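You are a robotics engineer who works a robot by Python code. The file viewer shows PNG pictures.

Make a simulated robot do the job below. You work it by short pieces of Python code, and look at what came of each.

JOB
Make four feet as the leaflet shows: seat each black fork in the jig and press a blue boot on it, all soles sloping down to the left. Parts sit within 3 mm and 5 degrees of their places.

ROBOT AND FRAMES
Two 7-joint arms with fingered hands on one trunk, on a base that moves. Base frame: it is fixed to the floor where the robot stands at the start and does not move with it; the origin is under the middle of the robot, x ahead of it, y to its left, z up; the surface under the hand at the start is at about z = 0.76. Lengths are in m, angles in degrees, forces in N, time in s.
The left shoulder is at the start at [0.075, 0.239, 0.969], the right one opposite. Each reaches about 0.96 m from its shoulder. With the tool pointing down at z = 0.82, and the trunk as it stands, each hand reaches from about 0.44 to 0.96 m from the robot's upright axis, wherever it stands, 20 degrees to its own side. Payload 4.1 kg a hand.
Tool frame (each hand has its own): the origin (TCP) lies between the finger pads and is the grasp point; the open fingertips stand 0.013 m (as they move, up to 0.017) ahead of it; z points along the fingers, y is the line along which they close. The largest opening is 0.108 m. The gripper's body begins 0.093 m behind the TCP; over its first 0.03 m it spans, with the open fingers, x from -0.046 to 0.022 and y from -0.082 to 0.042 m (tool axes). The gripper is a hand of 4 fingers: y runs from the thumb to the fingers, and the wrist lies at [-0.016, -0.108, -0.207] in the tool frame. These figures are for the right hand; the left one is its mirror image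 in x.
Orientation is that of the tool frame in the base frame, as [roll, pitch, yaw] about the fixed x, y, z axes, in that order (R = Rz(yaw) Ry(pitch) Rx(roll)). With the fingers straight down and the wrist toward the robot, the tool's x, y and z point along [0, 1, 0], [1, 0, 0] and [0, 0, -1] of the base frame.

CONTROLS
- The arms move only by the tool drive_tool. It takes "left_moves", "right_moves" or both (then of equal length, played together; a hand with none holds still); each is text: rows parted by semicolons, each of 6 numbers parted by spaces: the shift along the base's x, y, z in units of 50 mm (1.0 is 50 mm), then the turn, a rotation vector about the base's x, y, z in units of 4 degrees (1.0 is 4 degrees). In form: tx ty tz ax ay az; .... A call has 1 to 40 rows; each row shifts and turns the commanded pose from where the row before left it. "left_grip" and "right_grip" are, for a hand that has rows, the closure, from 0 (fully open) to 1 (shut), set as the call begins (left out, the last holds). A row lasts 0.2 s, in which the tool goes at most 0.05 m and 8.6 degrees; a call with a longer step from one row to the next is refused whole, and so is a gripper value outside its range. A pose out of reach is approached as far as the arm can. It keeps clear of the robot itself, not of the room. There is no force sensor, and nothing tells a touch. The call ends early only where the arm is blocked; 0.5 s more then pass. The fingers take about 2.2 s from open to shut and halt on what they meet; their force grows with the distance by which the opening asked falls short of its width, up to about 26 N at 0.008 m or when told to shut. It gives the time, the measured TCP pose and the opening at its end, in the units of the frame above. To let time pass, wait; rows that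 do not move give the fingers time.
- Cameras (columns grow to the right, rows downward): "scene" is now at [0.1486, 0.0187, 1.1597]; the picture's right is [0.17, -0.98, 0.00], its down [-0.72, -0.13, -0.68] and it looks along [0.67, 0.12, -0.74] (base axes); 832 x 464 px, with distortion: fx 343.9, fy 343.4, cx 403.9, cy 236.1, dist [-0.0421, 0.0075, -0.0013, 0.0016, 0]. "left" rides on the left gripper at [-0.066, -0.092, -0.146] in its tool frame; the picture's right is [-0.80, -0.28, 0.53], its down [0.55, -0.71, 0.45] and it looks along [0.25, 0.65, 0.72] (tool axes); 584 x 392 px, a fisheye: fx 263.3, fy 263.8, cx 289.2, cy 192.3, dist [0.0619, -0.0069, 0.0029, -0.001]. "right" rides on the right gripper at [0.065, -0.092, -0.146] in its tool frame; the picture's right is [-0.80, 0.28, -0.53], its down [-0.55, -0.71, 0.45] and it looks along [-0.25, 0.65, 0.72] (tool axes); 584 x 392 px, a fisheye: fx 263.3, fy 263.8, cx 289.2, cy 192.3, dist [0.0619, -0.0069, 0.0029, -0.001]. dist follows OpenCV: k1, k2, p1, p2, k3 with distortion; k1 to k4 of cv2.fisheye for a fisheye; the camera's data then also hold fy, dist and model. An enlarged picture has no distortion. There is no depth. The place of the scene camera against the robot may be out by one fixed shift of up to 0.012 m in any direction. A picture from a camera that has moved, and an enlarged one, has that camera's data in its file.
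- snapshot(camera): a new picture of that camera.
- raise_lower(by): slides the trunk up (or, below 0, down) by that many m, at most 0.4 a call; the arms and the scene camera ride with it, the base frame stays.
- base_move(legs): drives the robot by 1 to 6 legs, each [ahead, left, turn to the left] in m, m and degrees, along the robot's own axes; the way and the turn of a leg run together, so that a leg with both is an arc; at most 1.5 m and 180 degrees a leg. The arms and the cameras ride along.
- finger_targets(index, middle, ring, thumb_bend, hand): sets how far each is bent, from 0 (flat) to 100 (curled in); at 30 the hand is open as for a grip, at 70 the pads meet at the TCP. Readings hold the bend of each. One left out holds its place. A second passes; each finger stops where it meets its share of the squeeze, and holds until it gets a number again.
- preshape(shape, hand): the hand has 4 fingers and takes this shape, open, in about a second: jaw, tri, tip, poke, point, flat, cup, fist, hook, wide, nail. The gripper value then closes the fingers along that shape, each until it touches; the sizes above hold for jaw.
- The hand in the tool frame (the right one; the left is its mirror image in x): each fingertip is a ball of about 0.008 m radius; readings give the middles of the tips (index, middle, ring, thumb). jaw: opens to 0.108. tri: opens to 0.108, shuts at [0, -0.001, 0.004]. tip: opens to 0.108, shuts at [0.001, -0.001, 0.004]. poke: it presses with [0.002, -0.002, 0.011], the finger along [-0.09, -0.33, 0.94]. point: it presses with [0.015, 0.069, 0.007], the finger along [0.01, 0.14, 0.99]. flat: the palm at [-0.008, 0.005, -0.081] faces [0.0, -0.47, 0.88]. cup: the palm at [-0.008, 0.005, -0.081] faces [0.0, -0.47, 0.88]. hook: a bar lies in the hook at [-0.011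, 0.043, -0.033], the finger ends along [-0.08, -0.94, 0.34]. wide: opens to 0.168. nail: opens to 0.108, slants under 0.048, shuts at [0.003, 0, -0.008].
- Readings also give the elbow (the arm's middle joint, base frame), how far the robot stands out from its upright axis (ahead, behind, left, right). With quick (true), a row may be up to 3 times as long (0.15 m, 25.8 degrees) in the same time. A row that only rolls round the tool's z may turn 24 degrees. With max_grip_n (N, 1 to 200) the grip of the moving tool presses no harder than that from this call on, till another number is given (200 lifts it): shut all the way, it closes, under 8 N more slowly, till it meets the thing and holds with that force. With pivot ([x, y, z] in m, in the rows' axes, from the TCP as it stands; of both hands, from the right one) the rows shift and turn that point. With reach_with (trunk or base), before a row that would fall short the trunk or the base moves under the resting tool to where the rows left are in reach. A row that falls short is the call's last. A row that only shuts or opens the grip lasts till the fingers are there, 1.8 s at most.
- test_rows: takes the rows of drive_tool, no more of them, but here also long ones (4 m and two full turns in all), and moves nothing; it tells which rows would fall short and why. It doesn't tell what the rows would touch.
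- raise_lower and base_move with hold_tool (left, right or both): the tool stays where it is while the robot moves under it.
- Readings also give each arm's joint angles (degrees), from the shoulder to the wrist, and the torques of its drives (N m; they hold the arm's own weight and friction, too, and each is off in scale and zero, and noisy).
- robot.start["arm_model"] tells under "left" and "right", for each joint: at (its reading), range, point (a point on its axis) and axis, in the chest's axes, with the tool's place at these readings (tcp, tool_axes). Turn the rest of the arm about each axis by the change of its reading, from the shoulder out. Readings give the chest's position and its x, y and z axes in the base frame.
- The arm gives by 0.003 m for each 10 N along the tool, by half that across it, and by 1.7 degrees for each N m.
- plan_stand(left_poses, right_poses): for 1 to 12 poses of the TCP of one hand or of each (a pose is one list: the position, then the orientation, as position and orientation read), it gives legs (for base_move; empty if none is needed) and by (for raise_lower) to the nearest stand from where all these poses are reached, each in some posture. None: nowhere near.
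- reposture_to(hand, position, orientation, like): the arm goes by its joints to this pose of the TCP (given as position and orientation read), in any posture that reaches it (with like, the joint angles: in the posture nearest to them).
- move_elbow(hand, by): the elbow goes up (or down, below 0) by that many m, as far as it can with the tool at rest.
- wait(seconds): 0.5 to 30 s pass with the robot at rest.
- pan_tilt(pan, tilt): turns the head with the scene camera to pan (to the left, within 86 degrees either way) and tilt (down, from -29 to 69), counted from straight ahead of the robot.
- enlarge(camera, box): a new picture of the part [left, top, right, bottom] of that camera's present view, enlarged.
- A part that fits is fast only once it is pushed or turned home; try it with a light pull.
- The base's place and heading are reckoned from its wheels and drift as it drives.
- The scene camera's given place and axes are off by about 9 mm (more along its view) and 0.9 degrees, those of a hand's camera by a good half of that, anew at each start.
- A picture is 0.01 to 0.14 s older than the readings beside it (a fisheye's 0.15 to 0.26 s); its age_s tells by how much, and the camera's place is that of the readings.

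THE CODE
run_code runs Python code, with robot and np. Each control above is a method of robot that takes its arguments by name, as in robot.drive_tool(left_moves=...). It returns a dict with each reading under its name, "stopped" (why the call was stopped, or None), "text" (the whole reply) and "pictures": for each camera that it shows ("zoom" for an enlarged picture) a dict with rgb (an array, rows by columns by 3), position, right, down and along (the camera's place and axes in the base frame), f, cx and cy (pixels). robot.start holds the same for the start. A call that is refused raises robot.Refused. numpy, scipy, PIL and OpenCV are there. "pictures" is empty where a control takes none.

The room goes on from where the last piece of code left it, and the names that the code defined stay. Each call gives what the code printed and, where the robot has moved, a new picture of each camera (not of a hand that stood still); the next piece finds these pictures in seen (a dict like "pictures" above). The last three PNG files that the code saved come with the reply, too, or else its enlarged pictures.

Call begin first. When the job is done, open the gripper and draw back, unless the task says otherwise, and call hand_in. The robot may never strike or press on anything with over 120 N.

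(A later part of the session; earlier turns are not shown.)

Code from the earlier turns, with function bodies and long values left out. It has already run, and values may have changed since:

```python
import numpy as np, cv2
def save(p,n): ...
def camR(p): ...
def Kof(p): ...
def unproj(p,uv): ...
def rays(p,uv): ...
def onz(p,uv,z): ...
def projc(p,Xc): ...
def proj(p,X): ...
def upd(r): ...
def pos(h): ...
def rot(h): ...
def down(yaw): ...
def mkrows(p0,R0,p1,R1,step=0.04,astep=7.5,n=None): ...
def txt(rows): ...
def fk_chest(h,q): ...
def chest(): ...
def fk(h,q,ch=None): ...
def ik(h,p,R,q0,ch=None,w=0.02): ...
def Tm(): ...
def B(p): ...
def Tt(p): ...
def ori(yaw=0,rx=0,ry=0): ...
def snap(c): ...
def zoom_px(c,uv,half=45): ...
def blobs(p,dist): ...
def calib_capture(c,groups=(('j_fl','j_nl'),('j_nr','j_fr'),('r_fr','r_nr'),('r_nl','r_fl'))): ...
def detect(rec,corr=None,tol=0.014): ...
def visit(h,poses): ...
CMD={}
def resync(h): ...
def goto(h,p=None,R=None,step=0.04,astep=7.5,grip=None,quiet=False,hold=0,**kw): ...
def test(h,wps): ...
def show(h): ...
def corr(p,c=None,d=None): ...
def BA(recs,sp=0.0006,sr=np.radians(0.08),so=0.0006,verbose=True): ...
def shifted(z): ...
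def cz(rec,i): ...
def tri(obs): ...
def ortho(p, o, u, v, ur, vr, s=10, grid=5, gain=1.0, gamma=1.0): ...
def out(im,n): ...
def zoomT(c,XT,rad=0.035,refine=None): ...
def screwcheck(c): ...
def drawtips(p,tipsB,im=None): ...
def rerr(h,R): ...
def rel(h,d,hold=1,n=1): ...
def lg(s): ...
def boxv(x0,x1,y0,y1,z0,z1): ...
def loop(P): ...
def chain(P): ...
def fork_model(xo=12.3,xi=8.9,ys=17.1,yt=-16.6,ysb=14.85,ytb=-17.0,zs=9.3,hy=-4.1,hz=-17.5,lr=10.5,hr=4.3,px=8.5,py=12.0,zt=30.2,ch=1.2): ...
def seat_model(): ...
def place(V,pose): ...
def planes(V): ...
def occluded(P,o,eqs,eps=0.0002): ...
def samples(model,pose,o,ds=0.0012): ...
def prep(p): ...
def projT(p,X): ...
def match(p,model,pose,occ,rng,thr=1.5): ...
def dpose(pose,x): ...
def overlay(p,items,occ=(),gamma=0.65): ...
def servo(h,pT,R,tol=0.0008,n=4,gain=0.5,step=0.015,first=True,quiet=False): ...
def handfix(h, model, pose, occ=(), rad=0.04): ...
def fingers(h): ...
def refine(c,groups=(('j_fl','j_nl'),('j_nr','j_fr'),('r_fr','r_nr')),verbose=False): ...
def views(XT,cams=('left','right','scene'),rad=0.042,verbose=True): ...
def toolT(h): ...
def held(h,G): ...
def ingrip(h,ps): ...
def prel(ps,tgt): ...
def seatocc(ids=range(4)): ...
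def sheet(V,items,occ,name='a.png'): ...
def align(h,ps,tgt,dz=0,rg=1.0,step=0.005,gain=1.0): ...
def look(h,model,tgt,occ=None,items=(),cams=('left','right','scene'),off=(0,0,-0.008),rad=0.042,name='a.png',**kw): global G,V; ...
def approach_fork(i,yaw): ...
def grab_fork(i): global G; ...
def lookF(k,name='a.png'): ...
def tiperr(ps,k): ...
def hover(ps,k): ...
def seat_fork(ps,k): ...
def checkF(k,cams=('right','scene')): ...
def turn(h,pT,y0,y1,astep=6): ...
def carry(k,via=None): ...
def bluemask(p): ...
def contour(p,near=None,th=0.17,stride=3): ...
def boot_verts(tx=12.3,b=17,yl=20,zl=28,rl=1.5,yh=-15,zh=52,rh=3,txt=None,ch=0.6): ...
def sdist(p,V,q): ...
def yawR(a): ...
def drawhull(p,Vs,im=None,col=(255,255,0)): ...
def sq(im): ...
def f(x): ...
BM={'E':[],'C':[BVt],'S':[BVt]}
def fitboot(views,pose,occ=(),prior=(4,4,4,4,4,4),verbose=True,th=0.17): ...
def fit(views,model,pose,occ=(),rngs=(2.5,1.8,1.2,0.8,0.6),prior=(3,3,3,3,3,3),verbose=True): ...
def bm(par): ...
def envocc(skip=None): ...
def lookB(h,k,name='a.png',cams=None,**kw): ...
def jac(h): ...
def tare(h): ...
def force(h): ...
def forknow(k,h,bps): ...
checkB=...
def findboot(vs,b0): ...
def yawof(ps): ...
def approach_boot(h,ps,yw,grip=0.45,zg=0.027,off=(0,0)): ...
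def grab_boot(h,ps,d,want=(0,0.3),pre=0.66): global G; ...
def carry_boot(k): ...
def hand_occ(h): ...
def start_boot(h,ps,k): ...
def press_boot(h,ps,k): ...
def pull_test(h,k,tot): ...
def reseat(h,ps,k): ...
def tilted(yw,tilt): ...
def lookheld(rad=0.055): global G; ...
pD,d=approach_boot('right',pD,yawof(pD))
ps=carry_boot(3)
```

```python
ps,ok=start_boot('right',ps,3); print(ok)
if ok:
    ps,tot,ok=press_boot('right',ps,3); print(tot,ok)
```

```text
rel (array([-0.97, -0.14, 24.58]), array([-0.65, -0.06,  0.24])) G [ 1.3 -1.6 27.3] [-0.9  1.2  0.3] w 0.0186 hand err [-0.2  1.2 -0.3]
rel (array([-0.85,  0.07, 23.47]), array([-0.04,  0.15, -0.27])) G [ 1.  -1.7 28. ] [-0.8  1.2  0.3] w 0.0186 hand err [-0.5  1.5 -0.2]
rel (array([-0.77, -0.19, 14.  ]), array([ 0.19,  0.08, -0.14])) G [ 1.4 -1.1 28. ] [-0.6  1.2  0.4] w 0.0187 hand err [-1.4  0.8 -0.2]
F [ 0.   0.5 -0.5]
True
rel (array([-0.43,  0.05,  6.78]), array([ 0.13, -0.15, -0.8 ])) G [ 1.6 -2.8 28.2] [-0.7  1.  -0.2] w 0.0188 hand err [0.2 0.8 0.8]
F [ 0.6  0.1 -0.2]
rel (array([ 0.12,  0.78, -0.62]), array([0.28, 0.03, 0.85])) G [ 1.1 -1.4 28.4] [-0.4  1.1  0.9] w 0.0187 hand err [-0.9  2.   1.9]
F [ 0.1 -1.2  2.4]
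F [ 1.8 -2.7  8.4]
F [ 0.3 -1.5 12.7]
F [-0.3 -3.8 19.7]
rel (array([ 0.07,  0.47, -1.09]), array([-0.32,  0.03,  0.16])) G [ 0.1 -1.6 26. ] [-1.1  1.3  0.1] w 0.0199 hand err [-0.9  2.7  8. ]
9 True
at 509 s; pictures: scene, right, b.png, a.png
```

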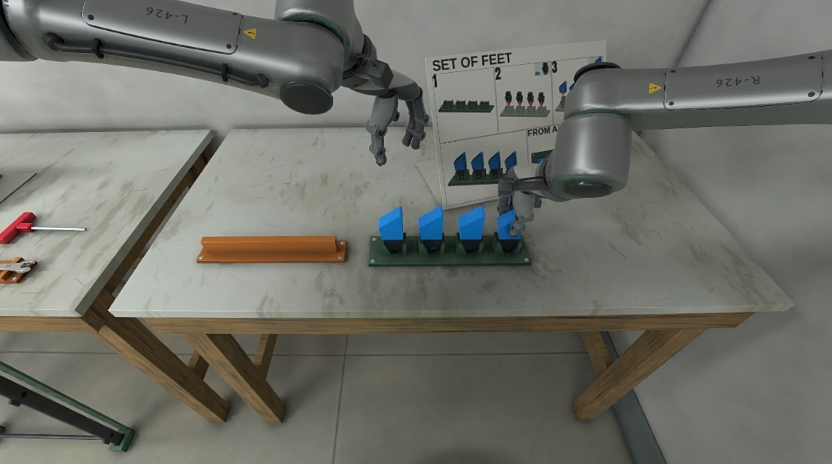

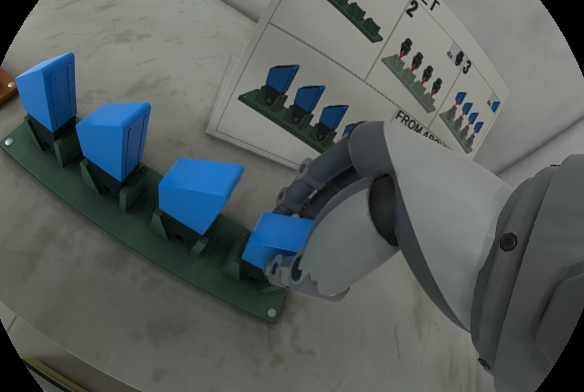

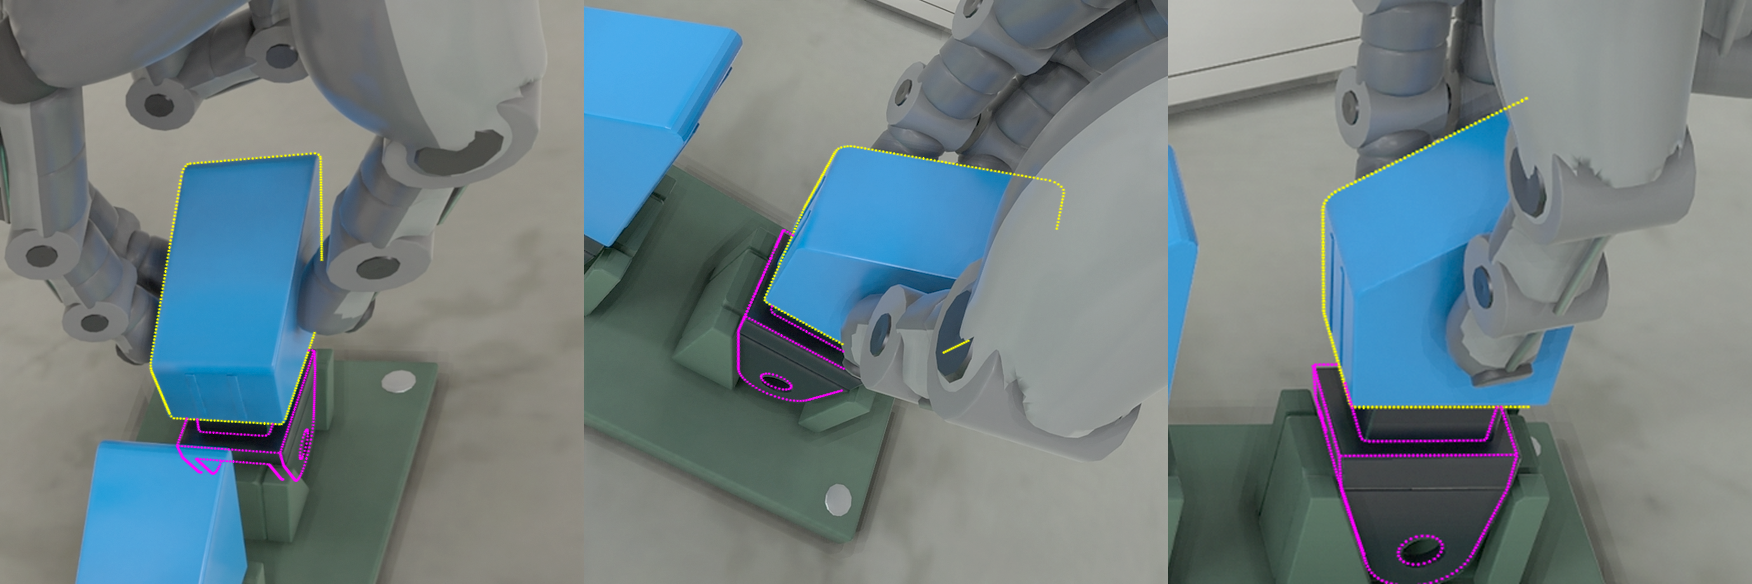

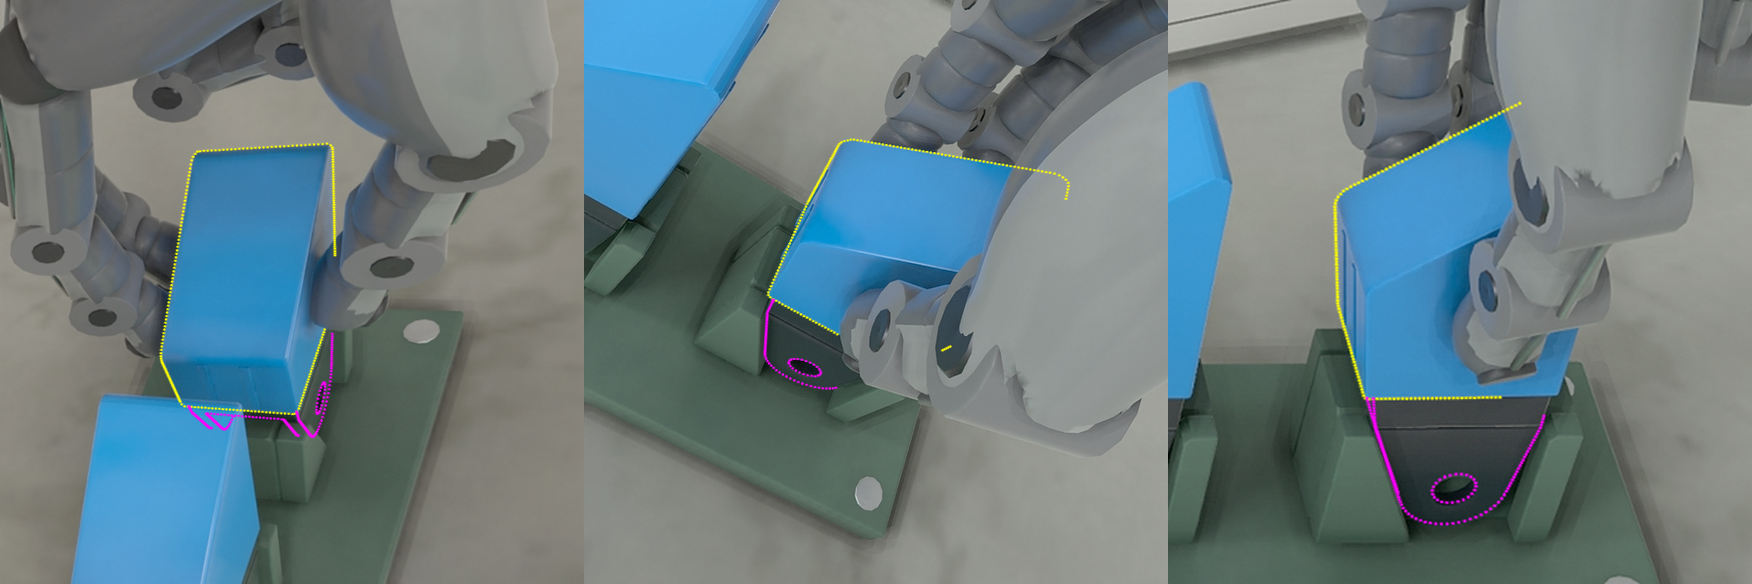

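```python
ps=pull_test('right',3,tot)
```

```text
rel (array([ 0.1 , -0.17,  2.52]), array([-0.43,  0.19, -0.3 ])) G [ 0.5 -1.5 28.2] [-1.2  1.2 -0.2] w 0.0195 hand err [-0.8  1.6 -0.7]
fit dx [-0.04  0.12  2.68 -2.4  -0.18  0.74] sd [0.16 0.17 0.31 0.42 0.39 0.44] n [121, 84, 121] rms 0.27
fit dx [ 0.01 -0.28  0.11 -0.57 -0.56  0.04] sd [0.16 0.13 0.27 0.46 0.37 0.4 ] n [90, 61, 137] rms 0.18
F [ 0.3  0.1 -1. ] fork [array([-0.04,  0.12,  2.68]), array([ 0.08, -0.52,  2.62])]
at 511 s; pictures: scene, right, b.png
```

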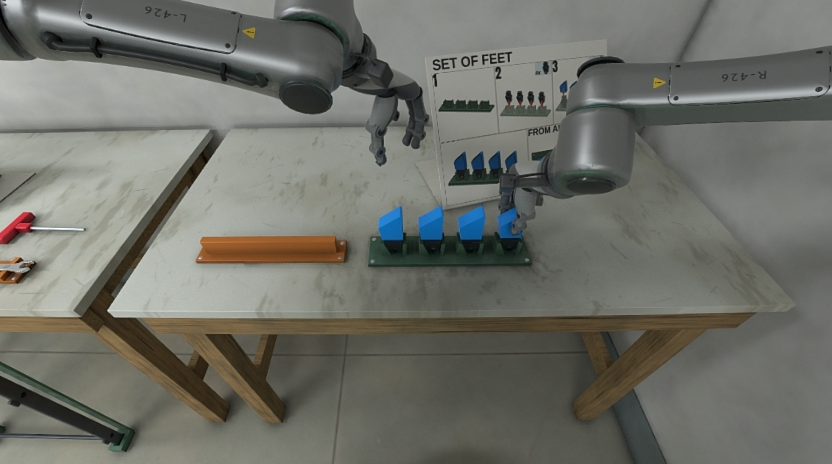

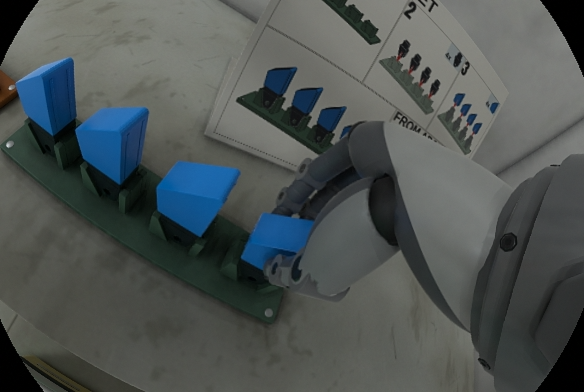

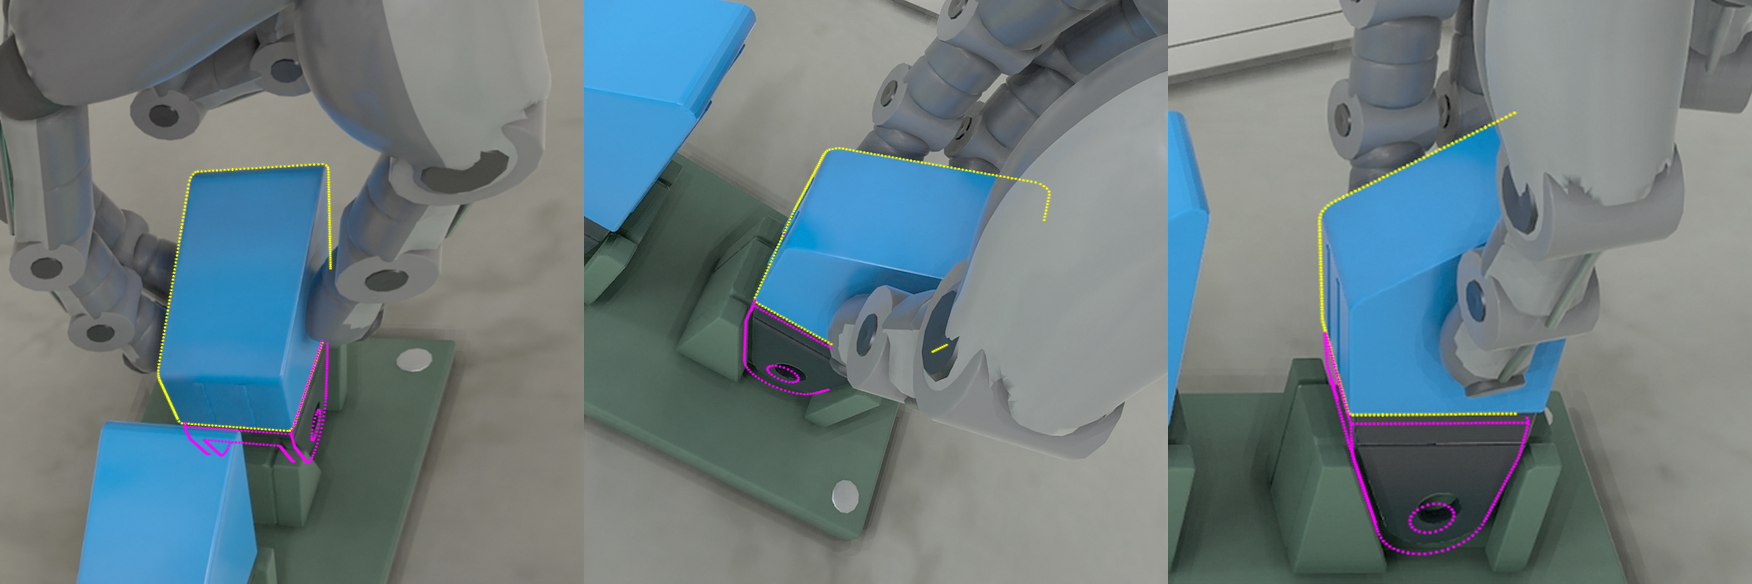

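```python
ok=reseat('right',ps,3); print(ok)
if ok:
    goto('right',B([0.44,-0.28,0.96]),ori(10),step=0.03,hold=2)
    goto('left',B([0.47,0.08,0.98]),ori(-30),step=0.03,hold=2); upd(robot.wait(seconds=1))
    for k in (0,1,2,3): checkB(k)
```

```text
rel (array([0.38, 0.35, 1.71]), array([-0.31,  0.56,  0.26])) G [ 0.5 -2.  26.6] [-1.1  1.9 -0.3] w 0.0195 hand err [-0.   1.7 -1.6]
rel (array([ 0.16,  0.35, -0.86]), array([-0.09,  0.32,  0.55])) G [ 1.  -3.3 26.9] [-1.4  2.2  0.1] w 0.0194 hand err [1.2 0.9 2.9]
F [-1.5 -2.4  7.1]
right w 0.0527 bend [50.0, 50.0, 95.0, 51.0] tips [[9.3, 34.5, 4.4], [-9.0, 34.5, 3.8], [-27.4, -7.9, -60.2], [-3.2, -34.7, 3.2]]
True
right t 520.5 T [ 0.4398 -0.2787  0.9597] rxyz [0.1  0.1  9.85] err [-0.2  1.3 -0.3] w 0.0527 J [95.5, 85.3, -86.8, 110.2, -95.6, 55.0, -139.7] elbT [ 0.11 -0.55  1.21]
left t 521.8 T [0.4686 0.0783 0.9795] rxyz [  0.1    0.2  -29.95] err [-1.4 -1.7 -0.5] w 0.0544 J [102.2, 63.1, -90.2, 123.9, 71.5, -54.2, 63.5] elbT [0.23 0.45 1.23]
fit dx [-0.06  0.01 -0.42  0.39  0.13  0.07] sd [0.08 0.1  0.1  0.17 0.15 0.23] n [184, 182, 183] rms 0.15
boot 0 (array([-0.06,  0.01, -0.42]), array([0.39, 0.13, 0.07]))
fit dx [ 0.17 -0.68 -0.93  0.16 -0.16 -0.28] sd [0.1  0.1  0.22 0.42 0.31 0.33] n [66, 81, 99] rms 0.16
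fork 0 (array([ 0.17, -0.68, -0.93]), array([ 0.16, -0.16, -0.28]))
fit dx [ 0.23  0.56 -0.42  0.35  0.28 -0.24] sd [0.07 0.09 0.1  0.19 0.15 0.19] n [183, 182, 184] rms 0.15
boot 1 (array([ 0.23,  0.56, -0.42]), array([ 0.35,  0.28, -0.24]))
fit dx [ 0.42  0.   -0.62 -0.27 -0.36 -0.42] sd [0.11 0.13 0.22 0.59 0.31 0.36] n [65, 75, 99] rms 0.19
fork 1 (array([ 0.42,  0.  , -0.62]), array([-0.27, -0.36, -0.42]))
fit dx [-0.23  0.31 -0.5   0.19  0.32 -0.11] sd [0.07 0.11 0.11 0.2  0.14 0.19] n [183, 182, 183] rms 0.19
boot 2 (array([-0.23,  0.31, -0.5 ]), array([ 0.19,  0.32, -0.11]))
fit dx [-0.1  -0.13 -0.64 -0.81 -0.39 -0.88] sd [0.11 0.11 0.2  0.5  0.31 0.35] n [68, 94, 99] rms 0.23
fork 2 (array([-0.1 , -0.13, -0.64]), array([-0.81, -0.39, -0.88]))
fit dx [-0.19  0.31 -0.48  0.09  0.23  0.81] sd [0.07 0.1  0.11 0.18 0.18 0.21] n [159, 183, 183] rms 0.16
boot 3 (array([-0.19,  0.31, -0.48]), array([0.09, 0.23, 0.81]))
fit dx [ 0.13 -0.2  -0.85  0.38  0.29  0.94] sd [0.14 0.11 0.28 0.53 0.4  0.41] n [46, 76, 129] rms 0.23
fork 3 (array([ 0.13, -0.2 , -0.85]), array([0.38, 0.29, 0.94]))
at 523 s; pictures: scene, right, left, a.png, b.png
```

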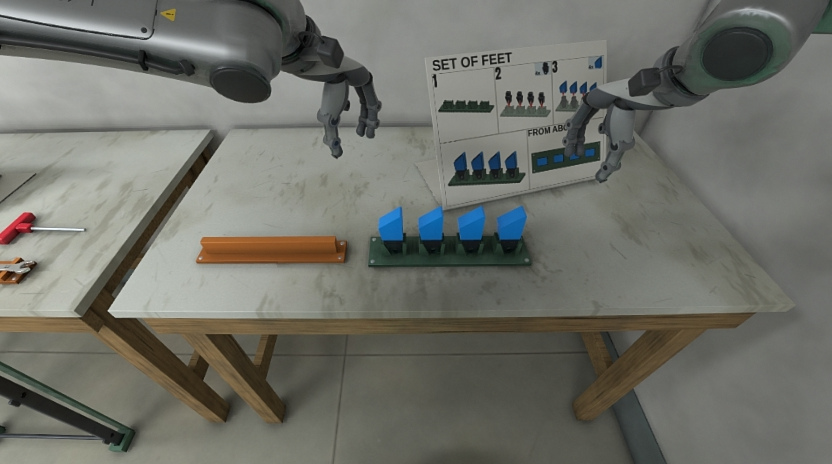

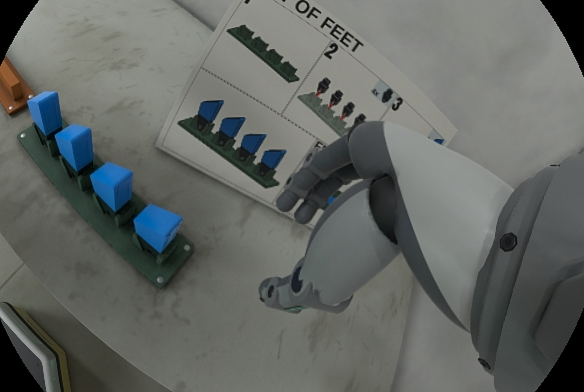

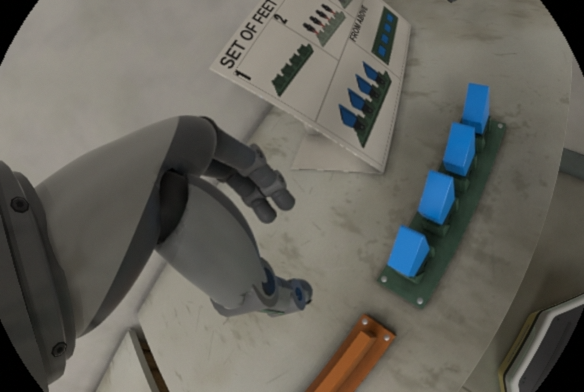

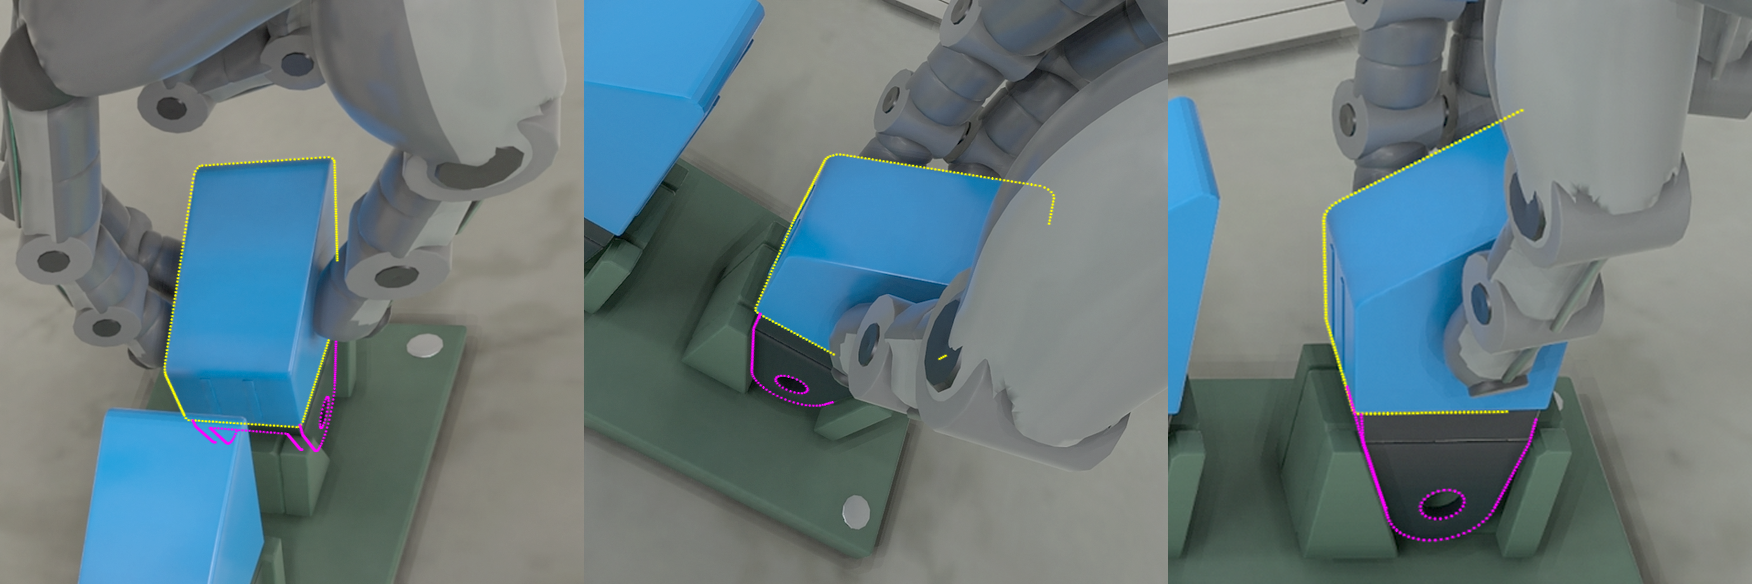

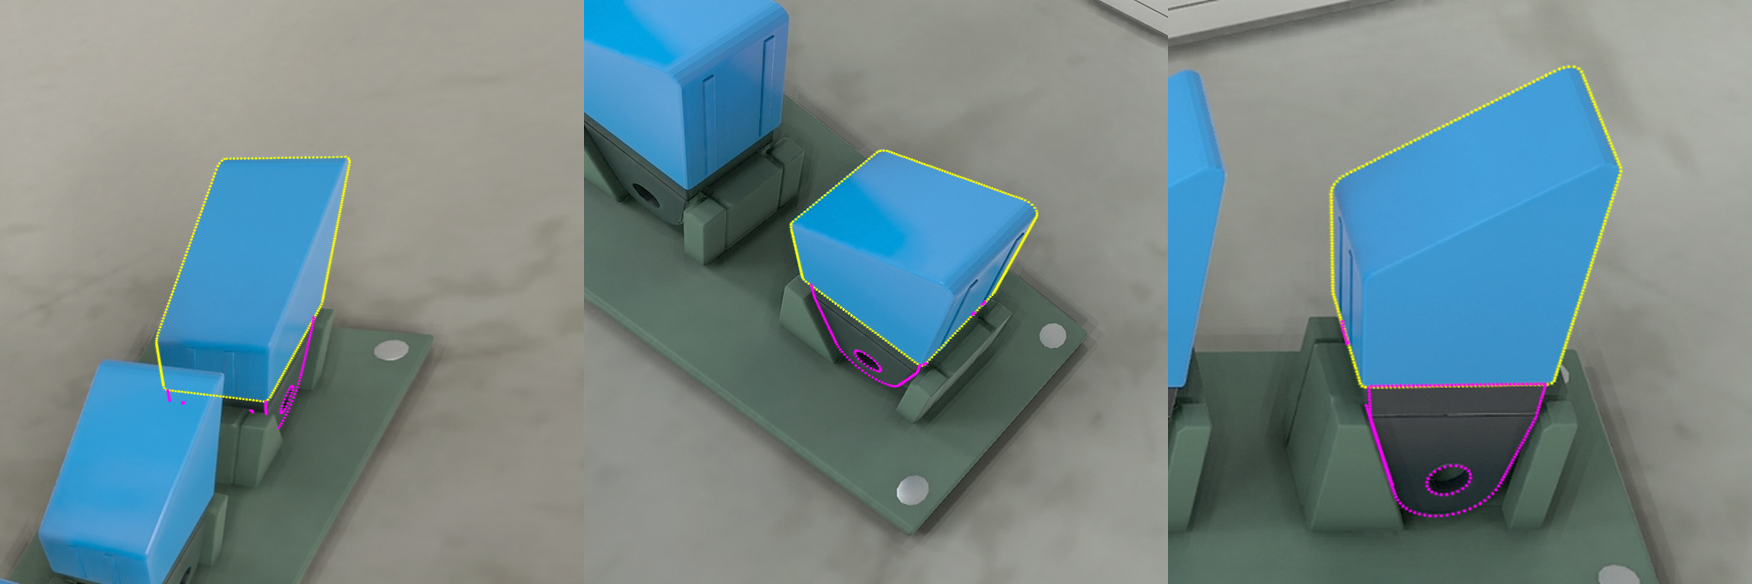

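```python
goto('left',B([0.45,0.24,1.03]),ori(-20),step=0.03,grip=0.0,hold=1)
goto('right',B([0.39,-0.36,1.03]),ori(-15),step=0.03,grip=0.0,hold=1)
upd(robot.wait(seconds=2))
r=robot.enlarge(camera='scene',box=[350,130,560,280])
```

```text
left t 525.3 T [0.4506 0.237  1.0284] rxyz [ -0.1    0.1  -20.05] err [ 0.6 -3.  -1.6] w 0.1051 J [105.0, 84.5, -89.8, 128.0, 82.5, -56.5, 52.8] elbT [0.12 0.55 1.24]
right t 526.7 T [ 0.3897 -0.3572  1.0291] rxyz [ -0.2    0.1  -15.05] err [-0.3  2.8 -0.9] w 0.1047 J [102.7, 95.8, -83.6, 114.7, -96.8, 74.0, -122.4] elbT [ 0.04 -0.57  1.23]
at 529 s; pictures: scene, right, left, 2140_zoom.png
```

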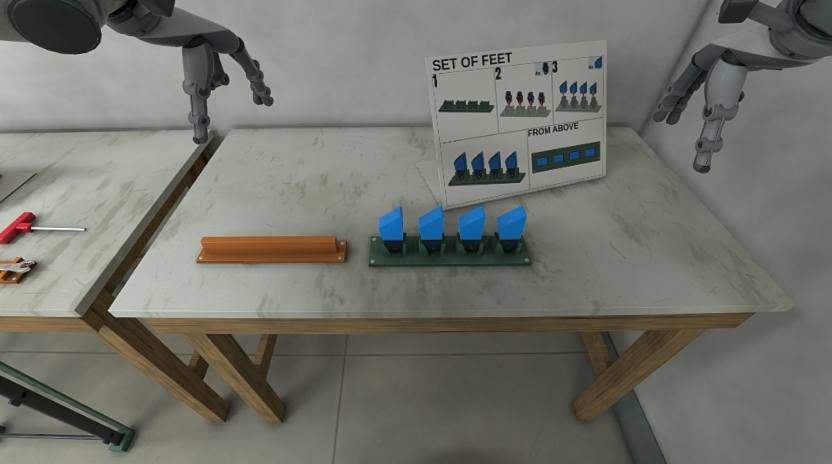

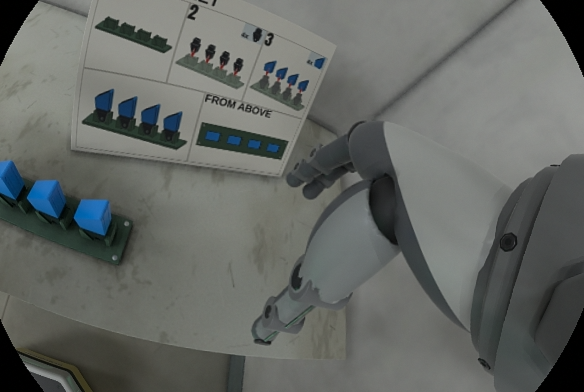

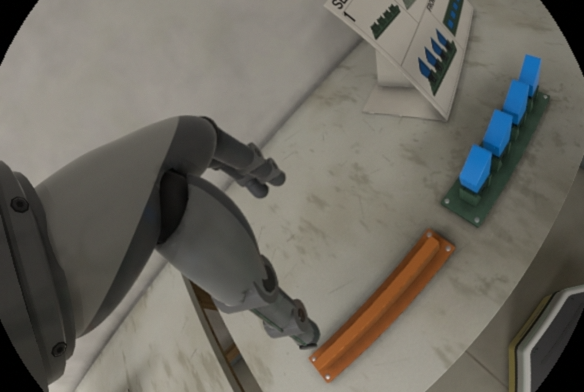

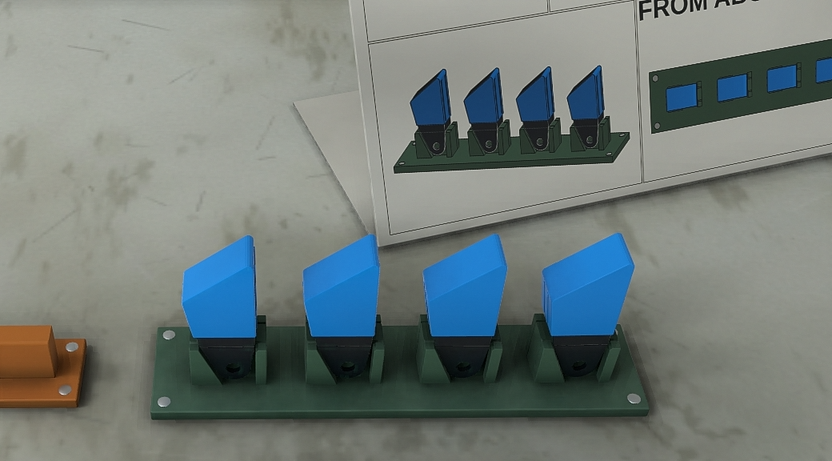

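Request:
hand_in()

```text
Handed in.
```

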